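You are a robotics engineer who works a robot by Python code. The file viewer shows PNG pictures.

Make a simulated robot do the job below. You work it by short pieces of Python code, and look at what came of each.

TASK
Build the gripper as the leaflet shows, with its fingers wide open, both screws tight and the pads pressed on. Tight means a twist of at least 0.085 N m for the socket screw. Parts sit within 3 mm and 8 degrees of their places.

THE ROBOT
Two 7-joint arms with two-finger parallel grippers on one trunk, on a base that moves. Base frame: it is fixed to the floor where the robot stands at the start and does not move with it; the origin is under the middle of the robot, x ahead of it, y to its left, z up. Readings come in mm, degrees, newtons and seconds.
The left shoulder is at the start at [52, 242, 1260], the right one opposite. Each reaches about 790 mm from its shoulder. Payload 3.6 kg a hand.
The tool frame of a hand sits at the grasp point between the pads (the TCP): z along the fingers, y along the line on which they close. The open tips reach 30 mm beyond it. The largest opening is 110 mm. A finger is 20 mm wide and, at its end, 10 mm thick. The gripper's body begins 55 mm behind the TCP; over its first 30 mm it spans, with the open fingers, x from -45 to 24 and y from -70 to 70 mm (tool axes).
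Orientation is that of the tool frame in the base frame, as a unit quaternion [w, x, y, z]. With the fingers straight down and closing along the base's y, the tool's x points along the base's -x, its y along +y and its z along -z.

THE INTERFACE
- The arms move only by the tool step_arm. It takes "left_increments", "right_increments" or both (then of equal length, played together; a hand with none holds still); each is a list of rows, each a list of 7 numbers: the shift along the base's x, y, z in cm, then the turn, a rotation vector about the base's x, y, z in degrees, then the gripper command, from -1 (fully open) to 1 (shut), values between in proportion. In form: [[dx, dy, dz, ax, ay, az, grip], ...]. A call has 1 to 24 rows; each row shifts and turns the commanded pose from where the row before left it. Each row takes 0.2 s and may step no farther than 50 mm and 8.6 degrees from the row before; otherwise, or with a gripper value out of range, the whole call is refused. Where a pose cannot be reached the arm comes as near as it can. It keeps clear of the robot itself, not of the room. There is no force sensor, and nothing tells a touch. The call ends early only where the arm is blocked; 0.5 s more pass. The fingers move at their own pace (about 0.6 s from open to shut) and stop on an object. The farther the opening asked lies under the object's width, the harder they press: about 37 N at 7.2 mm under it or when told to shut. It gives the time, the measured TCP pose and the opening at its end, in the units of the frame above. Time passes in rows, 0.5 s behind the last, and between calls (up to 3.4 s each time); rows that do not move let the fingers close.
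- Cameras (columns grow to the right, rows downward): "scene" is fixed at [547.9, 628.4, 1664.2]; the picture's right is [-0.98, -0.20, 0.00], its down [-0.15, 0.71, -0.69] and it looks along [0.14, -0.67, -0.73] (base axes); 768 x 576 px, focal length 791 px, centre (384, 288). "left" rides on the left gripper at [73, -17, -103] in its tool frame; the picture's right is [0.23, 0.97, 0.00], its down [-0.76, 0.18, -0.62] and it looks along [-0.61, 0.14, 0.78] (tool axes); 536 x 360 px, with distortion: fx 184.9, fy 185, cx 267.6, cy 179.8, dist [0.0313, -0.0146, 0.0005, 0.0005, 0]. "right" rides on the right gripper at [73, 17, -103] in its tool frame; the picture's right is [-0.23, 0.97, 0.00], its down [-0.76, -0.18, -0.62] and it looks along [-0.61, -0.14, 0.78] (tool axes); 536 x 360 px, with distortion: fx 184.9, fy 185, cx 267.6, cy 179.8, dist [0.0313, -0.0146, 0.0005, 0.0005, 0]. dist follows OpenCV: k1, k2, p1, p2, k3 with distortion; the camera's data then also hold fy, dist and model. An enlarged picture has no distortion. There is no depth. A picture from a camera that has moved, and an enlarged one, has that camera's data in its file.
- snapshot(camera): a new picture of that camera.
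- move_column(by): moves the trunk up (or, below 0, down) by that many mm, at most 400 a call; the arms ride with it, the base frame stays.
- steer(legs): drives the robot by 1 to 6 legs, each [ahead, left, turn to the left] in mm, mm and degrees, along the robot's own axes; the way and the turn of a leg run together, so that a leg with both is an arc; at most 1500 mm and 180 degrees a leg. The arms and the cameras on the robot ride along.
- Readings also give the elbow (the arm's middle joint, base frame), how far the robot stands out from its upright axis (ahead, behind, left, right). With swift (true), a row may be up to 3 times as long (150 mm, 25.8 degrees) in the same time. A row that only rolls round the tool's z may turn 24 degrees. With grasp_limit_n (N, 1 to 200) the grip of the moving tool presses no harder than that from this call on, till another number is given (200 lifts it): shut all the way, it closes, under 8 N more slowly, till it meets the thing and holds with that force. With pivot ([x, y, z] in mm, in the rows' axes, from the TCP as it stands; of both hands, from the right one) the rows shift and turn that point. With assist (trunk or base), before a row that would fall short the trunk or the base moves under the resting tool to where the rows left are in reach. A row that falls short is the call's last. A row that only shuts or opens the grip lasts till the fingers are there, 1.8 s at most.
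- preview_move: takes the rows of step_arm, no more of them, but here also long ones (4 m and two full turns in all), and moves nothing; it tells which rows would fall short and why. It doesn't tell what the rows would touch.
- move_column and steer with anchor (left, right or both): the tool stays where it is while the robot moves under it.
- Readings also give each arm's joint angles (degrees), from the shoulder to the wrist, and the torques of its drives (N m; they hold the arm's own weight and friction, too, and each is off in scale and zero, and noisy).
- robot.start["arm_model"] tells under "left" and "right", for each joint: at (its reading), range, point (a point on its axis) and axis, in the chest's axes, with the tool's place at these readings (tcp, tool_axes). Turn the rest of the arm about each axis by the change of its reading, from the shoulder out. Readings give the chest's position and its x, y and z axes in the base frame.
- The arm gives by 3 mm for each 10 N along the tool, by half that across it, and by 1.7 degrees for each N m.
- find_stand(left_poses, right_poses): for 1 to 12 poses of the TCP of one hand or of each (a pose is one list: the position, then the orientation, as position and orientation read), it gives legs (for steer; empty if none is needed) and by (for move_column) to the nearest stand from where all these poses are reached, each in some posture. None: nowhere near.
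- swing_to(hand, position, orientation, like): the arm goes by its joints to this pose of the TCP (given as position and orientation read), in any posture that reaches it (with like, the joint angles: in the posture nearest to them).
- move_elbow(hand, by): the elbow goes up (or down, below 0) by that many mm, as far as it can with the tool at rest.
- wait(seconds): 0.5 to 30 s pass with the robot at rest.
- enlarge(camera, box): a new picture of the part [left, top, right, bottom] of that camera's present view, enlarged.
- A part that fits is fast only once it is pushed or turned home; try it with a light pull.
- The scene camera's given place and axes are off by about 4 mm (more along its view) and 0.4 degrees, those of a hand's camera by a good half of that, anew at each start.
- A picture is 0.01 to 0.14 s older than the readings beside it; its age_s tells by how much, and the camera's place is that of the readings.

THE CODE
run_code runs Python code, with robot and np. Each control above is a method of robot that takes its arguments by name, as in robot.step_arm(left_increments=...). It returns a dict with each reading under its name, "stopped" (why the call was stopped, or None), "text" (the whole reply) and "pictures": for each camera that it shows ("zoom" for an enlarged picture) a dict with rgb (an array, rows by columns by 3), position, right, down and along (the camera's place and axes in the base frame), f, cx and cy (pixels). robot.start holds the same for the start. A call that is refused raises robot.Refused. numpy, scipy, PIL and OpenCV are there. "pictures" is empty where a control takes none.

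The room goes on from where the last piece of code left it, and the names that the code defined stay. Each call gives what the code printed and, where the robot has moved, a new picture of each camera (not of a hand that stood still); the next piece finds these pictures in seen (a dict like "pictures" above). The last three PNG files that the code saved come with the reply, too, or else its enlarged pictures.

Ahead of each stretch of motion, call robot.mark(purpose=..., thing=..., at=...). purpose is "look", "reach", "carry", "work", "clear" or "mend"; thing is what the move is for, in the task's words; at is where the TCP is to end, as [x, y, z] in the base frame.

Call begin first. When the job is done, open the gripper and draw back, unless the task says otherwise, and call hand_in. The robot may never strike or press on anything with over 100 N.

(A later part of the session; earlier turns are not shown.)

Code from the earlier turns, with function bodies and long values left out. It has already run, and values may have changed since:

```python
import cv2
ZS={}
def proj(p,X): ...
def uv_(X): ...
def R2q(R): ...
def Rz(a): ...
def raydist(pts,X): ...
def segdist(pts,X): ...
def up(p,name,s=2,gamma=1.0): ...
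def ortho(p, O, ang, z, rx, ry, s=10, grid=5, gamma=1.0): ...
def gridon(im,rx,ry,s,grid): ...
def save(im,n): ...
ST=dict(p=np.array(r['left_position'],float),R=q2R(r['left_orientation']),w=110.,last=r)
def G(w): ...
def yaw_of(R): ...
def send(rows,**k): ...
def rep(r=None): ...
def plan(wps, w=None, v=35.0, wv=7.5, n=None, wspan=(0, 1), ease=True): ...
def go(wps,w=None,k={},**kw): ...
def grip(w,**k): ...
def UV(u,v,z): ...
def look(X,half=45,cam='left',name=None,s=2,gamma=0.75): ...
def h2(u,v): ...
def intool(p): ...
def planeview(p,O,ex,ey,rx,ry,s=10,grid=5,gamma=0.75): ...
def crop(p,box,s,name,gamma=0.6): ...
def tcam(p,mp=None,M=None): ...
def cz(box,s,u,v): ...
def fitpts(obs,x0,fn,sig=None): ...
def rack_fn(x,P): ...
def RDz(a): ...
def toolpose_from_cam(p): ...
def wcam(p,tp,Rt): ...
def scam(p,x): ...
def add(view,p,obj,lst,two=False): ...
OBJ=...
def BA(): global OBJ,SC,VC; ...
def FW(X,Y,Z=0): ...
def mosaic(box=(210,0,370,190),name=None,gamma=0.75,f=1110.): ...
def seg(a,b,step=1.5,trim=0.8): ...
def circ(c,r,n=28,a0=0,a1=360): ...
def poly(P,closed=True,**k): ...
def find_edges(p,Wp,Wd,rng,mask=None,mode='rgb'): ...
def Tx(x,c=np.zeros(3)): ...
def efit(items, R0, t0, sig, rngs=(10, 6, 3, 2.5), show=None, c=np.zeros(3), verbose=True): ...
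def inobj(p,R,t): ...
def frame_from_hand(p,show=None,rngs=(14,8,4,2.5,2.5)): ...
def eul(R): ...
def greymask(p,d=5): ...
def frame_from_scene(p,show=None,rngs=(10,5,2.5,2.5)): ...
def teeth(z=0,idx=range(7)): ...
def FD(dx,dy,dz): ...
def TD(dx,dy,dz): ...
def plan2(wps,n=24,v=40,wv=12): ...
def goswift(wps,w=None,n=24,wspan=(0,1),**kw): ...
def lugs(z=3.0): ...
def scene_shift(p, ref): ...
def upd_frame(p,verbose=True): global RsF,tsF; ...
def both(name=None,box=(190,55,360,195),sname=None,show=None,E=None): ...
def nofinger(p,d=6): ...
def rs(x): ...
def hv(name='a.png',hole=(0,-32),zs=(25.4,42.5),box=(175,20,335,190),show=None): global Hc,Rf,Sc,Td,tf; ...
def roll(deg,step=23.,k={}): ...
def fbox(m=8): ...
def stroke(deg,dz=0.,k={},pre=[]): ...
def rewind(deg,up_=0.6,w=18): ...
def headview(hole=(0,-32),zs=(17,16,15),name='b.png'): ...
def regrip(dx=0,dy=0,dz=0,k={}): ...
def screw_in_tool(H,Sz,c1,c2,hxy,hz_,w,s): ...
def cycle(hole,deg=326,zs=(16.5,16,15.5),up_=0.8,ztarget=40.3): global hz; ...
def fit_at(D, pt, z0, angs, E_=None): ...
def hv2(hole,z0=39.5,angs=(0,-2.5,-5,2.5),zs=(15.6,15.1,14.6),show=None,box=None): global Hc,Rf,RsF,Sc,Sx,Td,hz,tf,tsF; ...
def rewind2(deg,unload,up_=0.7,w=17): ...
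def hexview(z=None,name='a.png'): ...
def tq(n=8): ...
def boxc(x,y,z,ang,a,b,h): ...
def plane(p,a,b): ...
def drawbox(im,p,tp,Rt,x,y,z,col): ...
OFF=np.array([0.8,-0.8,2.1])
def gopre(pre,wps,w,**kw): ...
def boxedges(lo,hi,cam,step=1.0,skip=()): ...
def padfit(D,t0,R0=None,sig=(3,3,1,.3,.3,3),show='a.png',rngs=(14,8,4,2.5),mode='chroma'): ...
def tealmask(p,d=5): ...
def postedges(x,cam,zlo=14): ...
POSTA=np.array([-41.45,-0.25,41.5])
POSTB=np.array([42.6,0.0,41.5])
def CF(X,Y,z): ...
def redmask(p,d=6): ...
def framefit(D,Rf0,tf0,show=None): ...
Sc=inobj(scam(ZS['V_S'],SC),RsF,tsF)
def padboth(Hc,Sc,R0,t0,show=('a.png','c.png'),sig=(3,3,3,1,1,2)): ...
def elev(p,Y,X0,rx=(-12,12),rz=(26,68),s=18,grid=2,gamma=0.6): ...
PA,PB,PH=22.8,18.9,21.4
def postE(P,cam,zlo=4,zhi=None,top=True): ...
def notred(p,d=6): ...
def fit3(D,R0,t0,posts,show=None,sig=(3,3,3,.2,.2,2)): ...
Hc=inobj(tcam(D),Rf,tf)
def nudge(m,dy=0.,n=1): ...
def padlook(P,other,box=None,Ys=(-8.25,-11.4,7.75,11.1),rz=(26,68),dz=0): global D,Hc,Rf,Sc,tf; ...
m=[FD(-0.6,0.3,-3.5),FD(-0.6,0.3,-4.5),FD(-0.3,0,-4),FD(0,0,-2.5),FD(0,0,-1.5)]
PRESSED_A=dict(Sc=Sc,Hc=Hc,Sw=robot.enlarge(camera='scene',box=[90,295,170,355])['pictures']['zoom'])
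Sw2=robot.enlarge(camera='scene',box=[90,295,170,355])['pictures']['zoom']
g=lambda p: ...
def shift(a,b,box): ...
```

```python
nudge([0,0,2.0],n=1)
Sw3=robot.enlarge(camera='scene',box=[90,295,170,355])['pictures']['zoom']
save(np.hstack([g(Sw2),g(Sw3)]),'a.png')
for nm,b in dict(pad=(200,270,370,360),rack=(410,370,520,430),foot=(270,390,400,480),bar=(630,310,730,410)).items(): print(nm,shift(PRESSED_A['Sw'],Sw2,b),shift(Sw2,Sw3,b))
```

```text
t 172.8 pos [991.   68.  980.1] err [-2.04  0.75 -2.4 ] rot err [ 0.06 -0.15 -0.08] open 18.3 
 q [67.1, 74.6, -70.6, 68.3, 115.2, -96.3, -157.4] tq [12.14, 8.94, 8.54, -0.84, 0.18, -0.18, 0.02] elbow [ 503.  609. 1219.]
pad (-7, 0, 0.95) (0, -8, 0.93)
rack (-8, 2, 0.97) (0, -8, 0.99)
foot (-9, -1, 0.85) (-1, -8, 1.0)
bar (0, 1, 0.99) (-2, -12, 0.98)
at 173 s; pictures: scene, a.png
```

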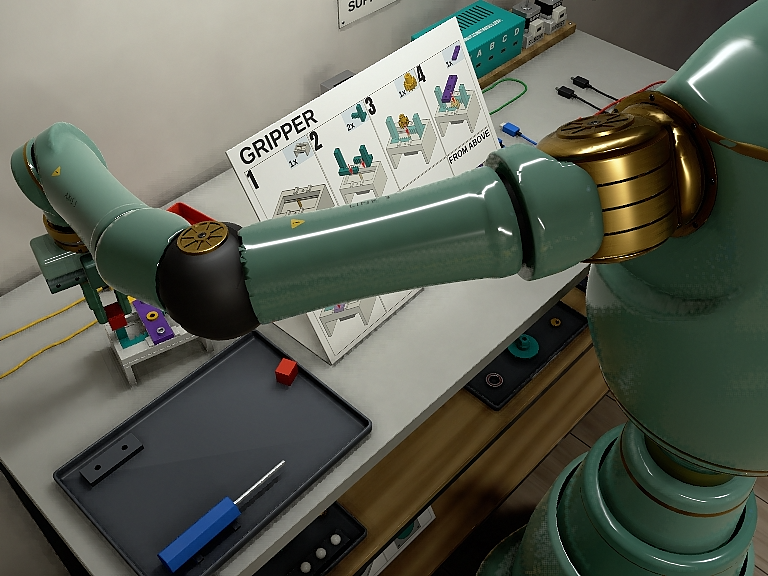

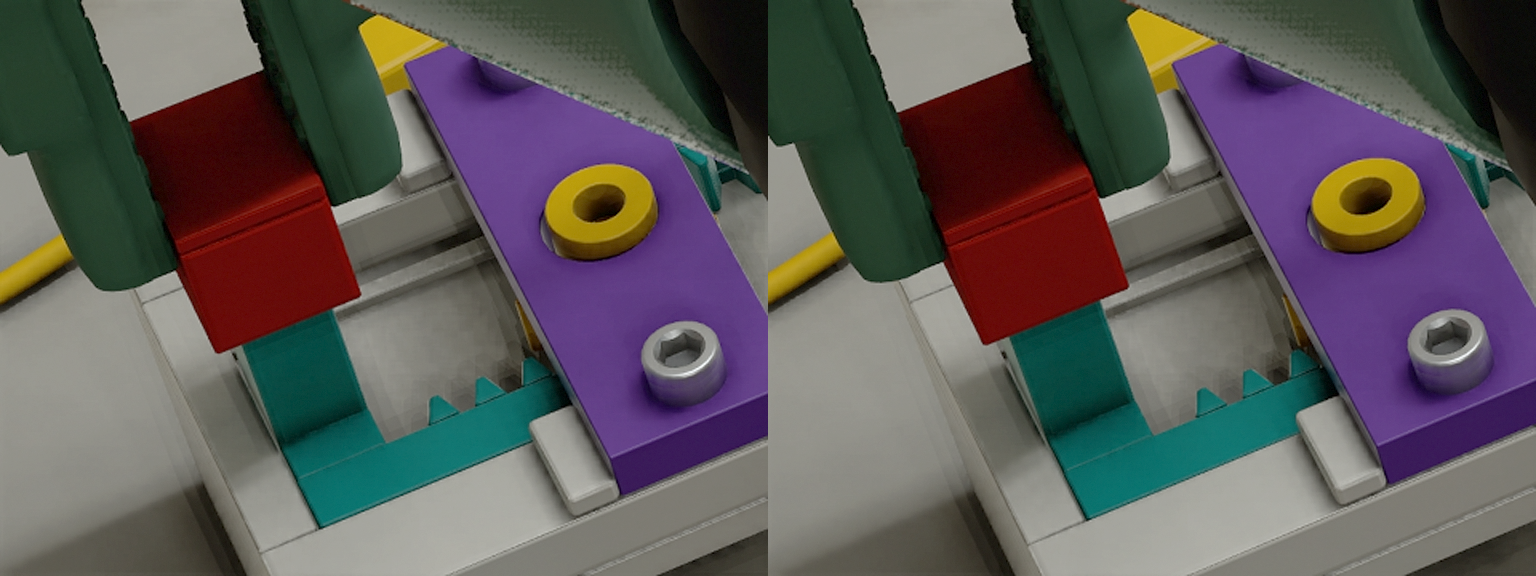

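```python
robot.mark(purpose='clear',thing='red pad on the rack finger',at=[float(x) for x in ST['p']+[0,0,18]])
r=send([[0,0,-0.2,0,0,0,1],[0,0,-0.18,0,0,0,1],[0,0,0,0,0,0,G(28)]]);ST['p'][2]-=3.8;ST['w']=28
robot.mark(purpose='reach',thing='red pad (second one)',at=[783.8,57.1,906.])
P0=ST['p'].copy();E=np.array([783.8,57.1,926.])+OFF+[2.0,0.8,-0.8]
wps=[[*(P0+[0,0,20]),-225],[*UV(705,588,1000),-172],[*UV(632,530,958),-112],[*(E+[0,0,8]+Rz(80.2)@[6,0,0]),-101],[*E,-99.8]]
rows,E4,w=plan(wps,28,v=30);print(len(rows))
pv=robot.preview_move(left_increments=[[float(x) for x in q] for q in rows[:24]]);print(pv['text'][:300])
Q=P0+np.cumsum(np.array(rows)[:,:3],0)*10;Yw=ST['yaw']+np.cumsum(np.array(rows)[:,5])
edge=np.array([UV(597+(749-597)*s,428+9*s,864+265*s) for s in np.linspace(0,1,60)])
for q,y in zip(Q,Yw):
    L=(edge-q)@Rz(y+180);h=L[:,2]
    dx=np.maximum(np.maximum(-55-L[:,0],L[:,0]-np.where(h>80,97,26)),0);dy=np.maximum(np.abs(L[:,1])-70,0);dz=np.maximum(55-h,0)
    print('%.0f'%np.sqrt(dx**2+dy**2+dz**2).min(),end=' ')
```

```text
22
every row is in reach
103 103 100 97 91 85 78 73 68 63 59 56 55 54 54 54 55 54 49 30 13 8
at 174 s; pictures: scene, left
```

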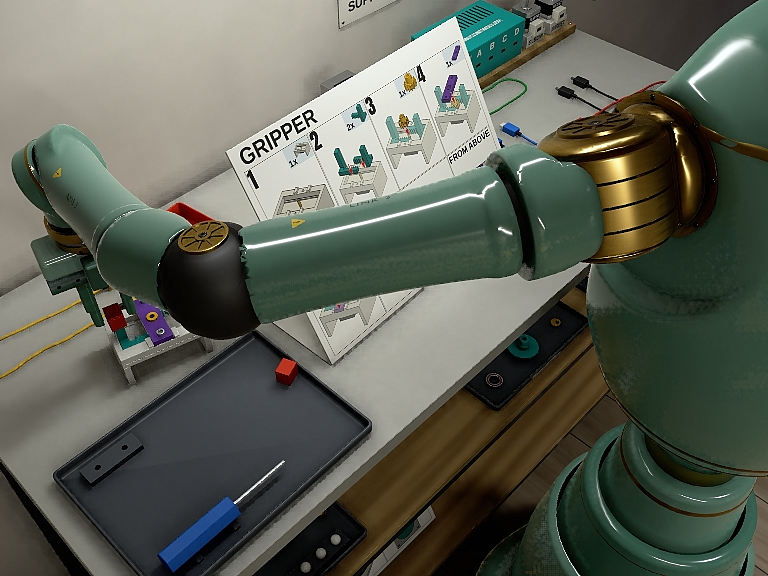

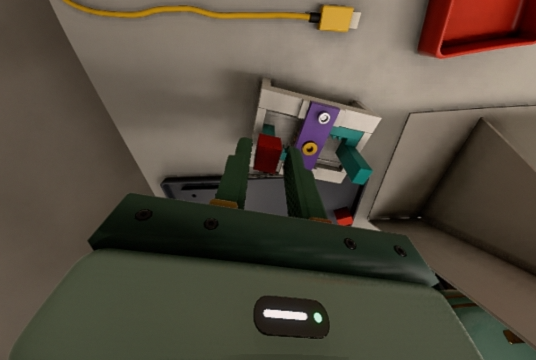

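```python
hl=robot.enlarge(camera='left',box=[320,120,536,300])['pictures']['zoom']
sl=robot.enlarge(camera='scene',box=[200,130,520,400])['pictures']['zoom']
def ov(p,name,s=2):
    im=cv2.resize(g(p),None,fx=s,fy=s,interpolation=cv2.INTER_CUBIC)
    for q in proj(p,edge): cv2.circle(im,tuple((q*s).astype(int)),2,(255,0,0),-1)
    save(im,name)
ov(hl,'a.png');ov(scam(sl,SC),'b.png')
```

```text
at 174 s; pictures: a.png, b.png
```

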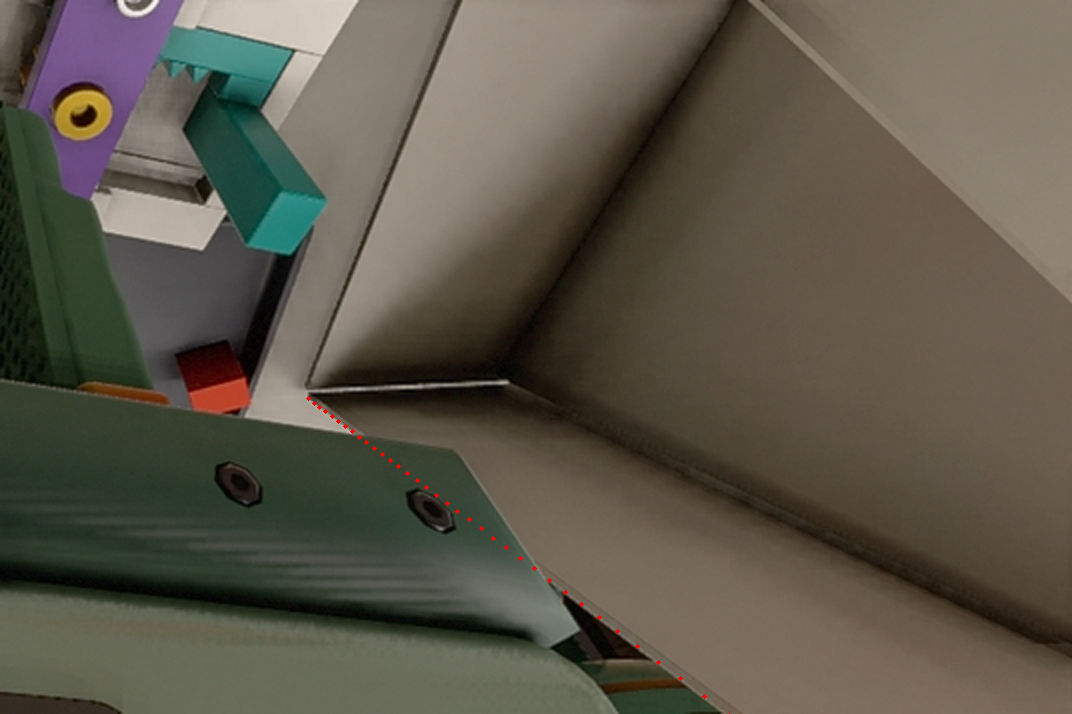

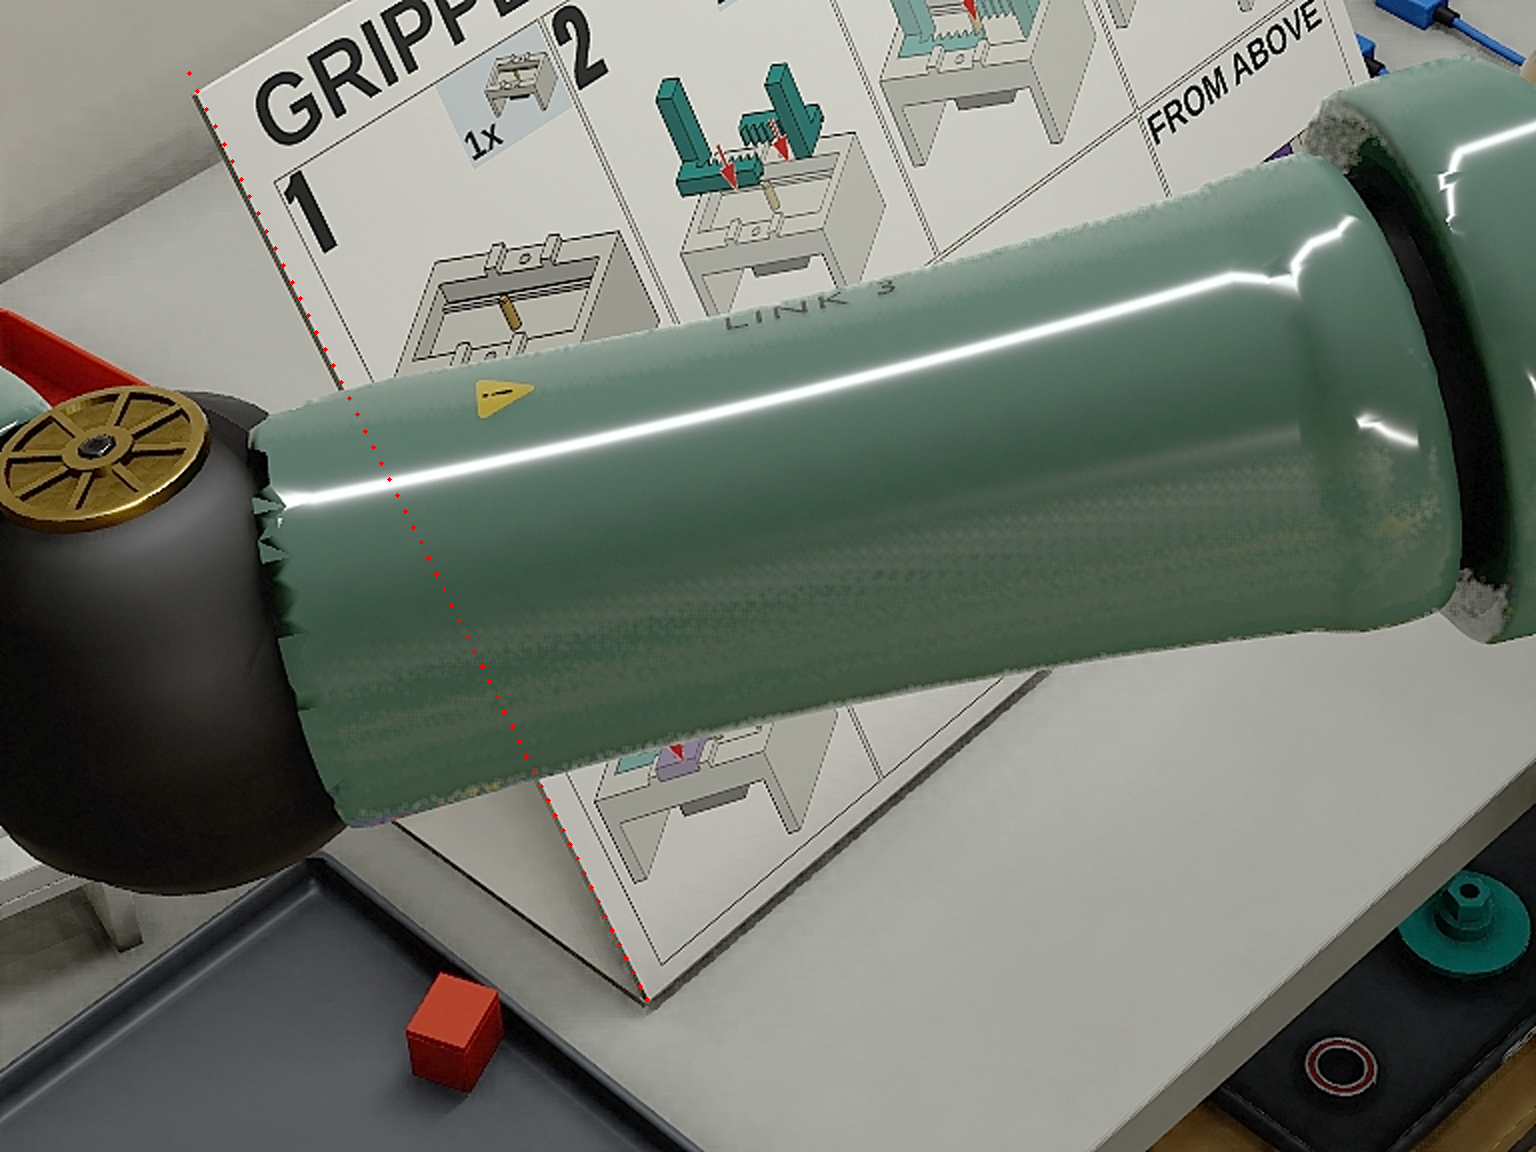

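```python
E=np.array([783.8,57.1,926.])+OFF+[2.0,0.3,-0.8]+Rz(80.2)@[4.5,0,0]
wps=[[*(P0+[0,0,20]),-225],[*UV(705,588,1000),-172],[*UV(634,532,958),-112],[*(E+[0,0,8]+Rz(80.2)@[6,0,0]),-101],[*E,-99.8]]
r=go(wps,28,v=30)
D=mosaic((215,90,335,200));ZS['W']=D
Rp,tpd=padfit(D,[-4.5,0,42],sig=(3,3,.7,.3,.3,3),rngs=(22,12,6,4,2.5),mode='rgb')
Sx=robot.enlarge(camera='scene',box=[200,240,400,390])['pictures']['zoom'];up(Sx,'b.png',1,0.7)
```

```text
t 178.5 pos [786.2  61.3 926.6] err [-1.17  0.27 -0.7 ] rot err [ 0.19  0.31 -0.1 ] open 28.1 
 q [53.6, 92.5, -78.6, 120.6, 96.4, -75.0, 0.6] tq [5.63, 10.12, 7.09, -0.04, 0.07, -0.02, -0.06] elbow [ 425.  648. 1255.]
  fit dx [-0.29  0.03  0.14  0.09 -0.37  0.14] n 179 med|e| 0.25 sd [0.14 0.05 0.28 0.15 0.19 0.17]
pad top in tool [-4.79 -0.03 41.86] rot [ 0.09  0.37 -0.14]
at 179 s; pictures: scene, left, a.png, b.png
```

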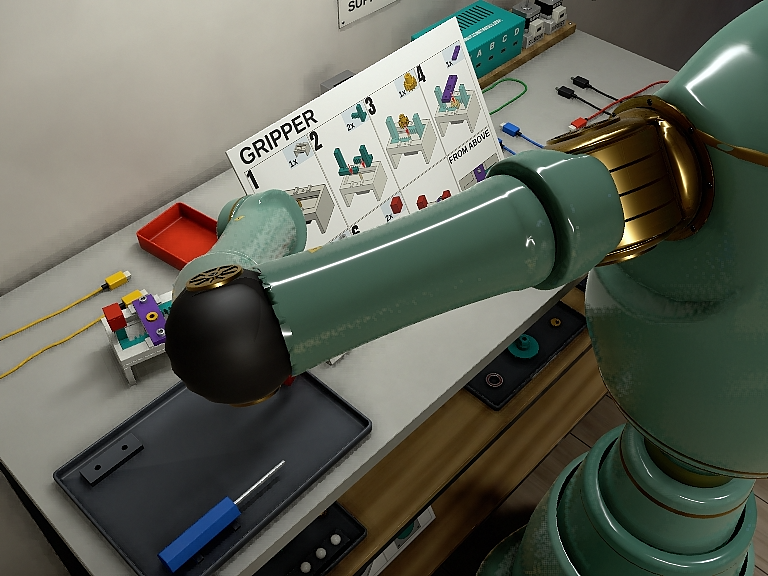

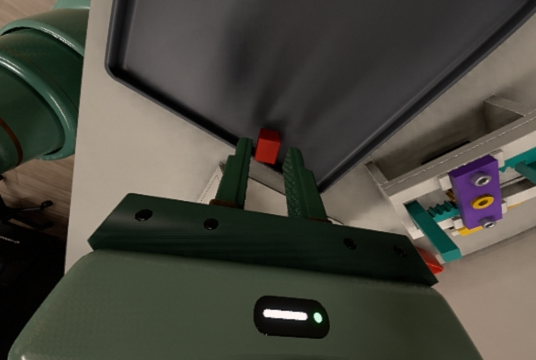

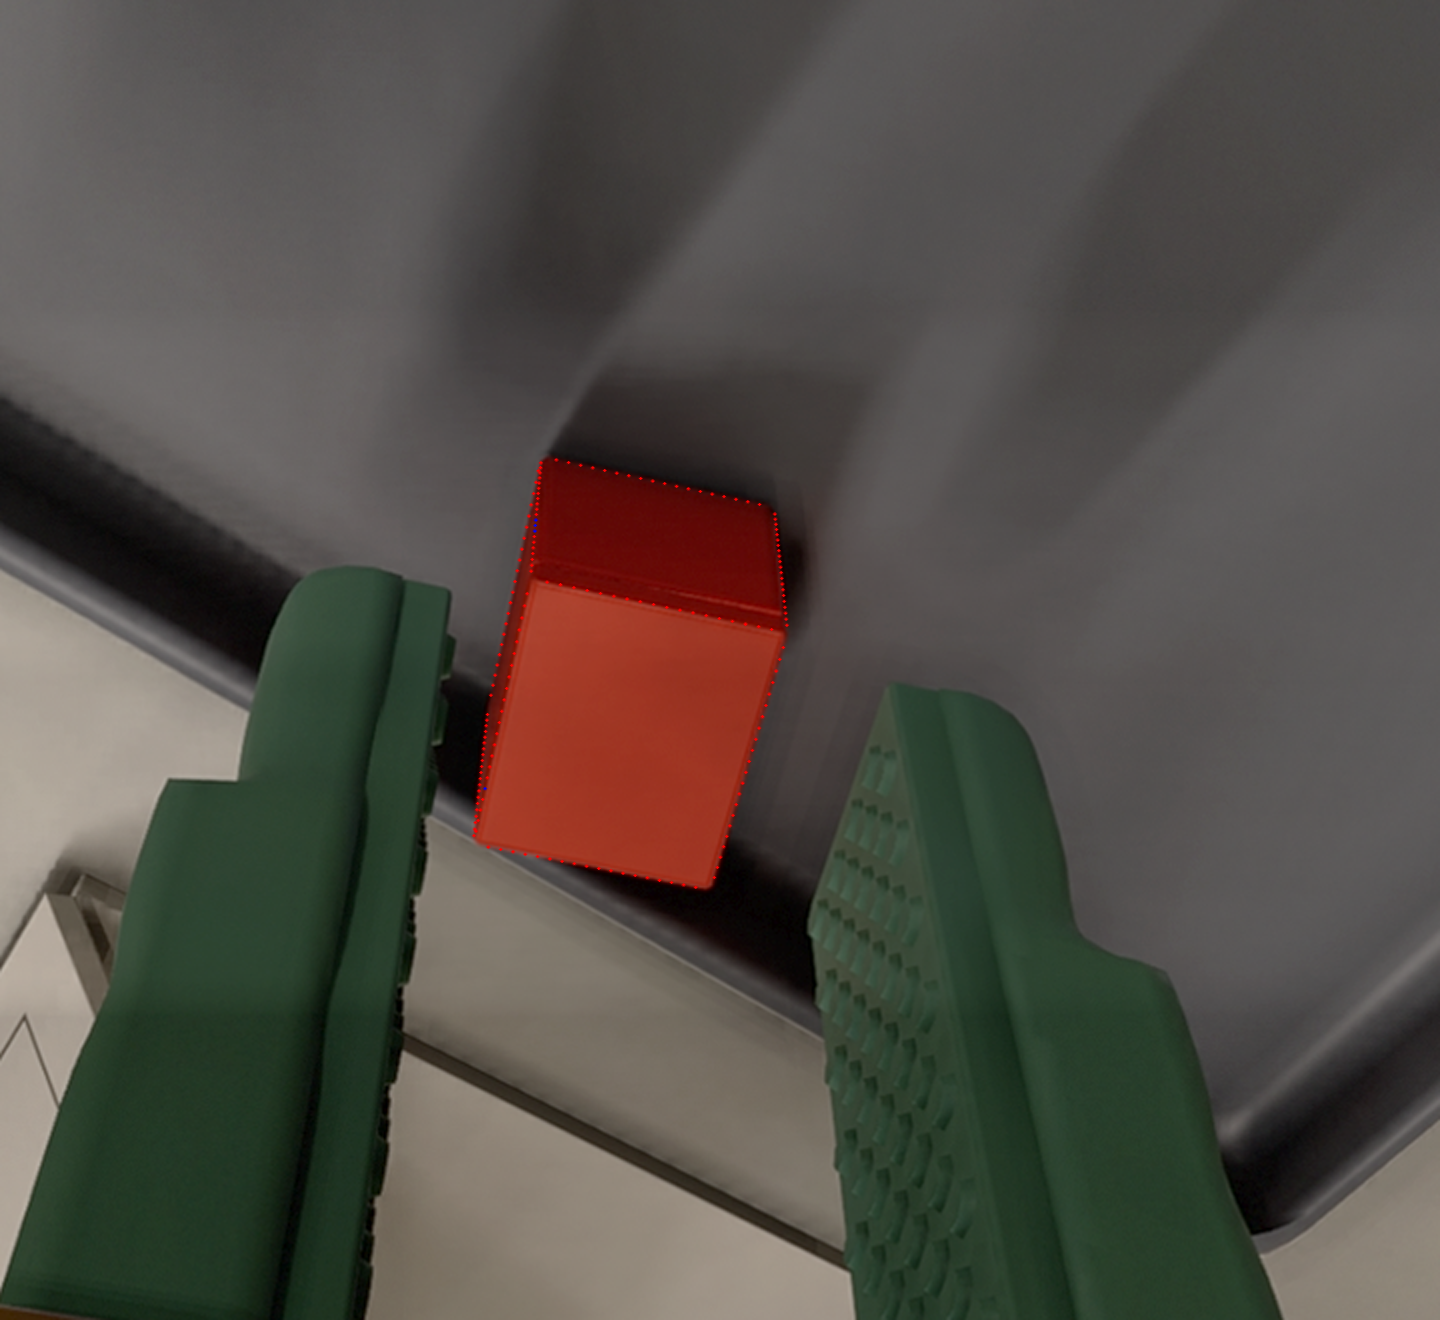

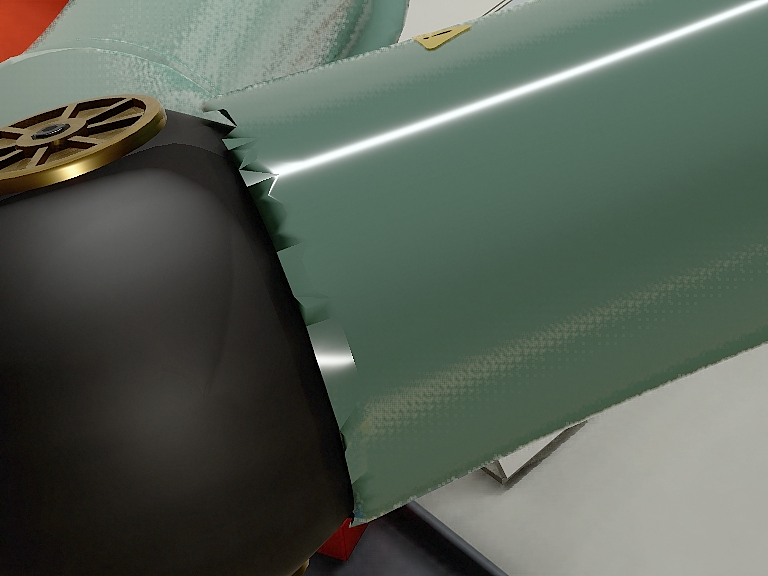

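```python
LEAF0=robot.enlarge(camera='scene',box=[215,120,295,180])['pictures']['zoom']
P0=ST['p'].copy();E=P0+TD(-0.3,0,20.5)
rows,E4,w=plan([[*E,ST['yaw']]],28,v=8)
r=send(rows+[[0,0,0,0,0,0,1]]);ST['p']=E.copy();ST['w']=0;rep()
D=mosaic((215,100,335,200));ZS['X']=D
Rp,tpd=padfit(D,[-4.5,0,21.3],sig=(3,3,.5,.5,.5,3),rngs=(10,6,4,2.5),mode='rgb')
L1=robot.enlarge(camera='scene',box=[215,120,295,180])['pictures']['zoom'];print('leaflet shift',shift(LEAF0,L1,(60,200,400,450)))
Rp2,tpd2=padfit(ZS['U'],[-0.5,-0.2,20.9],sig=(3,3,.5,.5,.5,3),rngs=(10,6,4,2.5),mode='rgb',show=None)
```

```text
t 180.1 pos [786.8  61.5 905.7] err [-0.51  0.76 -1.1 ] rot err [ 0.22 -0.26 -0.18] open 18.1 
 q [51.7, 90.5, -80.1, 118.6, 92.4, -71.7, 0.6] tq [5.74, 9.49, 7.01, 0.18, 0.02, -0.09, 0.02] elbow [ 433.  647. 1243.]
  fit dx [-0.82 -0.04  0.74  0.04 -0.62  0.44] n 78 med|e| 0.31 sd [0.19 0.1  0.32 0.39 0.21 0.41]
pad top in tool [-5.32  0.04 20.56] rot [ 0.04  0.62 -0.44]
leaflet shift (0, 0, 1.0)
  fit dx [-0.53 -0.04 -0.67  0.18 -0.87  0.04] n 90 med|e| 0.52 sd [0.17 0.1  0.32 0.37 0.21 0.4 ]
pad top in tool [-1.03 -0.16 21.57] rot [ 0.18  0.87 -0.04]
at 180 s; pictures: scene, left, a.png
```

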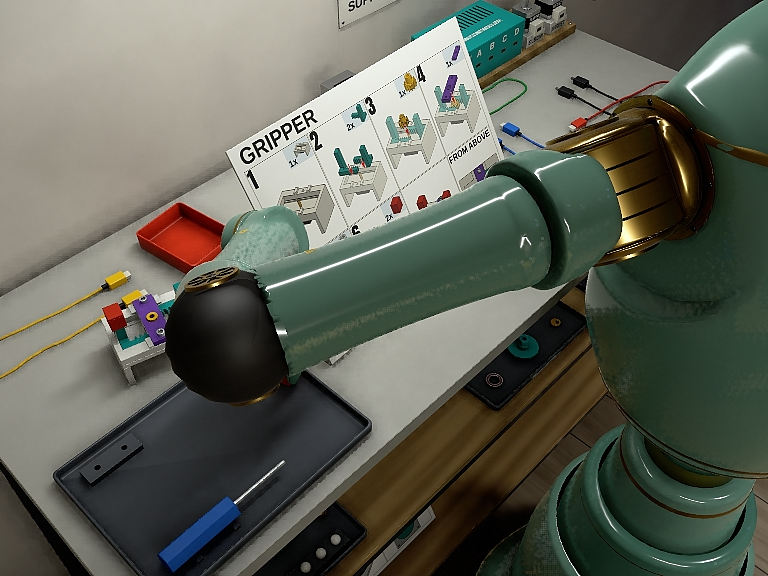

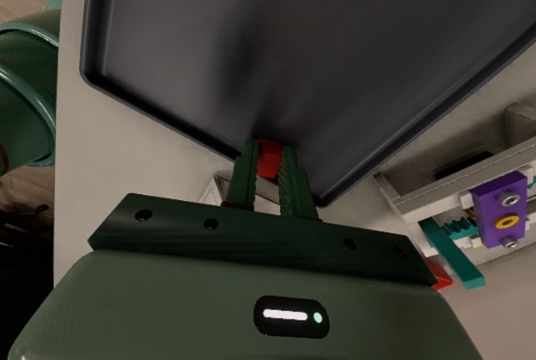

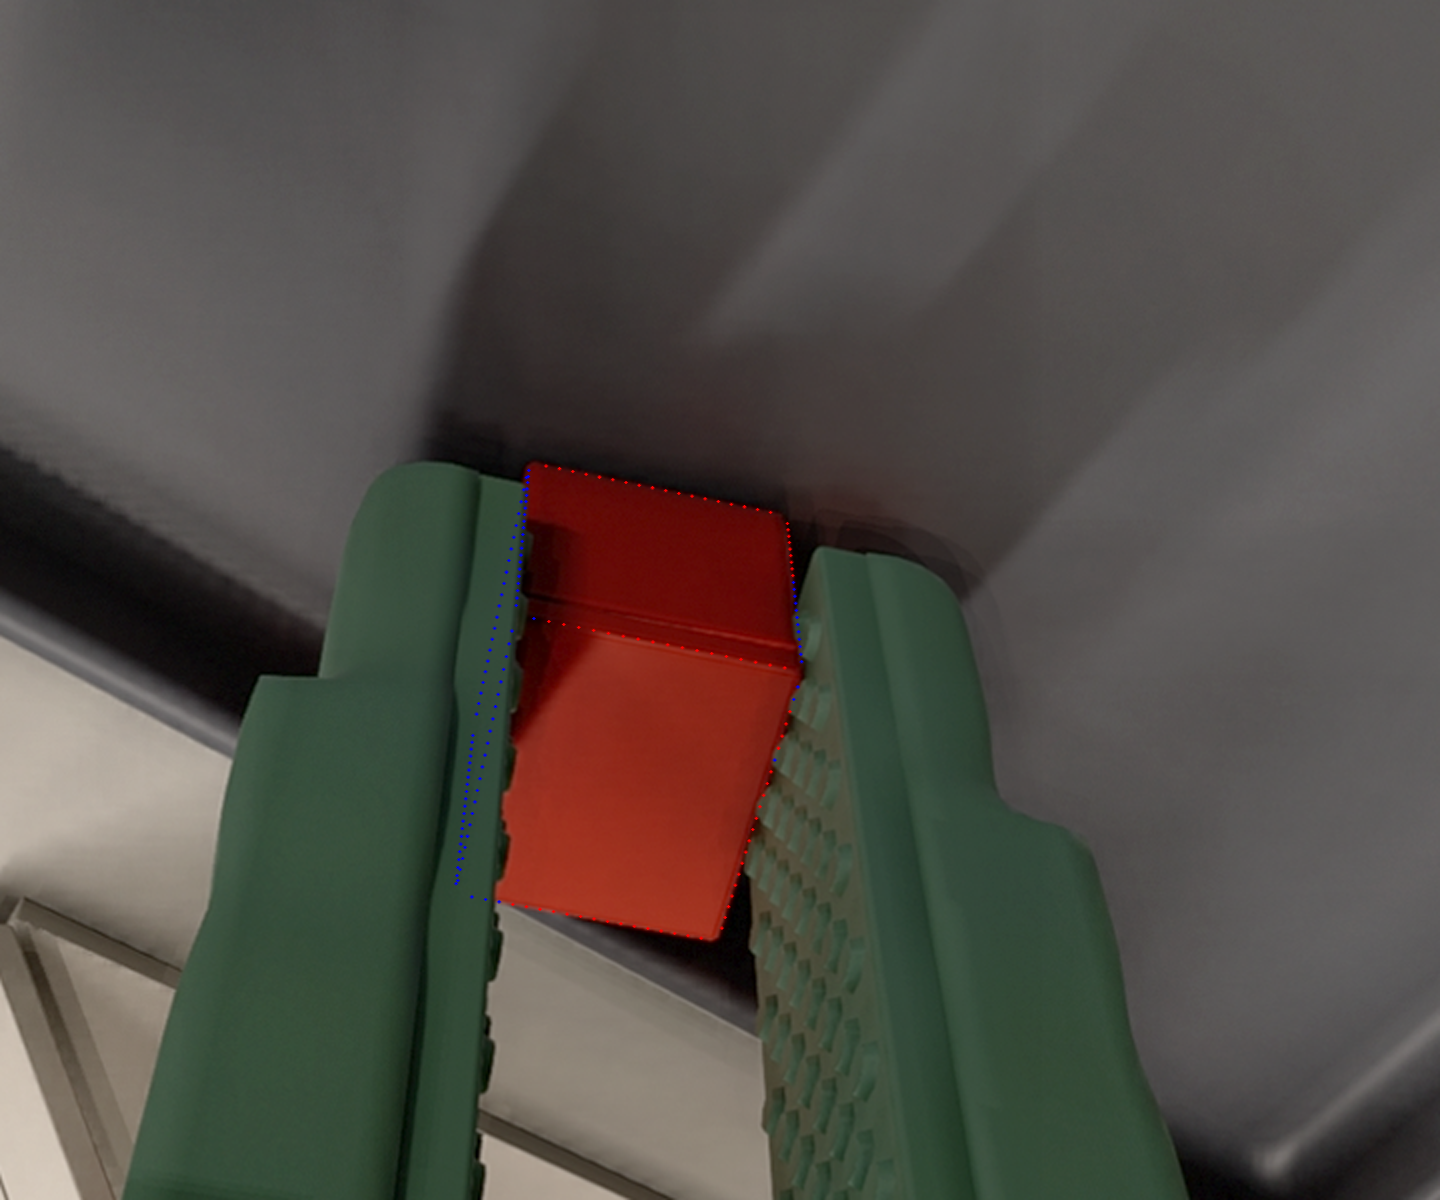

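```python
OBJ['frame'][3]=-137.45
E=np.array([991.52,66.69,998.5])+FD(83.75,-5.5,0);print(uv_(E))
P0=ST['p'].copy()
wps=[[*(P0+[0,0,26]+Rz(80.2)@[6,0,0]),-99],[*UV(672,528,985),-80],[*UV(738,532,1008),-58],[*(E+[0,0,6]),-48.5],[*E,-46.9]]
rows,E4,w=plan(wps,0,v=30);print(len(rows))
def clear(rows,ys=70):
    Q=ST['p']+np.cumsum(np.array(rows)[:,:3],0)*10;Yw=ST['yaw']+np.cumsum(np.array(rows)[:,5]);out=[]
    for q,y in zip(Q,Yw):
        L=(edge-q)@Rz(y+180);h=L[:,2]
        dx=np.maximum(np.maximum(-55-L[:,0],L[:,0]-np.where(h>80,97,26)),0);dy=np.maximum(np.abs(L[:,1])-ys,0);dz=np.maximum(55-h,0)
        out.append(np.sqrt(dx**2+dy**2+dz**2).min())
    return np.round(out),Q
c,Q=clear(rows);print(c);print(np.round((Q-OBJ['frame'][:3])@Rz(-137.45)-[0,0,41.7]).tolist())
print(robot.preview_move(left_increments=[[float(x) for x in q] for q in rows[:24]])['text'][:200])
```

```text
[763.76 523.97 998.5 ]
10
[12. 21. 29. 31. 25. 12.  9. 16. 18. 18.]
[[112.0, -134.0, -35.0], [108.0, -135.0, -13.0], [93.0, -122.0, 8.0], [71.0, -103.0, 26.0], [55.0, -86.0, 38.0], [47.0, -66.0, 48.0], [43.0, -43.0, 55.0], [42.0, -20.0, 55.0], [43.0, -4.0, 53.0], [43.0, -4.0, 46.0]]
every row is in reach
at 180 s; pictures: scene
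```

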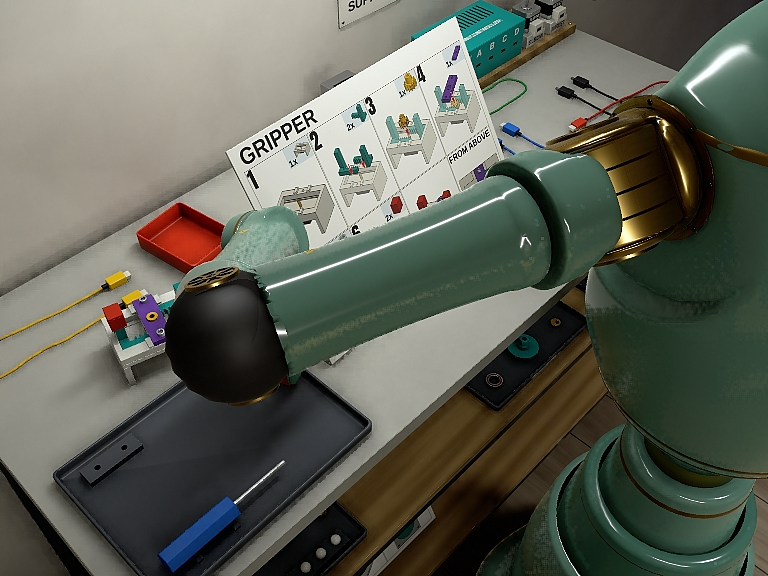

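```python
robot.mark(purpose='carry',thing='second red pad onto the rack finger',at=[float(x) for x in FW(*POSTB)+[0,0,24]])
wps=[[*(P0+[0,0,26]+Rz(80.2)@[6,0,0]),-99],[*UV(670,542,985),-78],[*UV(738,543,1008),-55],[*(E+[0,0,6]),-47.5],[*E,-46.9]]
rows,E4,w=plan(wps,0,v=26);c,Q=clear(rows);print(c)
assert c[1:].min()>=15
r=go(wps,0,v=26)
D=mosaic(fbox(10),'a.png');ZS['Y']=D
R0=ST['R'].T@Rz(-137.0);t0=np.array([-5.15,0,44.7])-R0@POSTB
Rf,tf=fit3(D,R0,t0,[(POSTB,False)],'b.png');print('post in tool',Rf@POSTB+tf);Hc=inobj(tcam(D),Rf,tf)
Rp,tpd=padfit(D,[-5.2,0,20.4],sig=(3,3,.3,.5,.5,3),rngs=(10,6,4,2.5),mode='rgb',show='c.png')
print('pad by hand cam in frame',Rf.T@(tpd-tf),Rf.T@(tpd-Rp[:,2]*PH-tf))
```

```text
[11. 20. 31. 40. 40. 32. 26. 23. 24. 18. 18.]
t 182.8 pos [924.9  14.6 997.2] err [-1.2   0.49 -1.3 ] rot err [ 0.09  0.21 -0.02] open 18.1 
 q [64.6, 77.1, -67.2, 88.7, 114.5, -100.1, 42.4] tq [9.98, 7.74, 8.47, -0.81, 0.0, -0.02, -0.03] elbow [ 490.  618. 1226.]
  fit dx [ 0.1  -0.15  1.98 -0.29  0.03  0.02] n 140 med|e| 0.46 sd [0.06 0.07 0.25 0.18 0.19 0.06]
tool in frame [42.46 -5.45 84.22] tilt [0.03 0.29] tool x heading -89.92140944440283
post in tool [-5.23 -0.12 42.74]
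  fit dx [-0.11  0.09 -0.13 -0.01 -0.68  0.37] n 51 med|e| 0.27 sd [0.18 0.1  0.27 0.47 0.32 0.5 ]
pad top in tool [-5.31 -0.09 20.53] rot [-0.01  0.68 -0.37]
pad by hand cam in frame [42.56 -0.04 63.71] [42.57 -0.18 42.31]
at 183 s; pictures: scene, left, a.png, b.png, c.png
```

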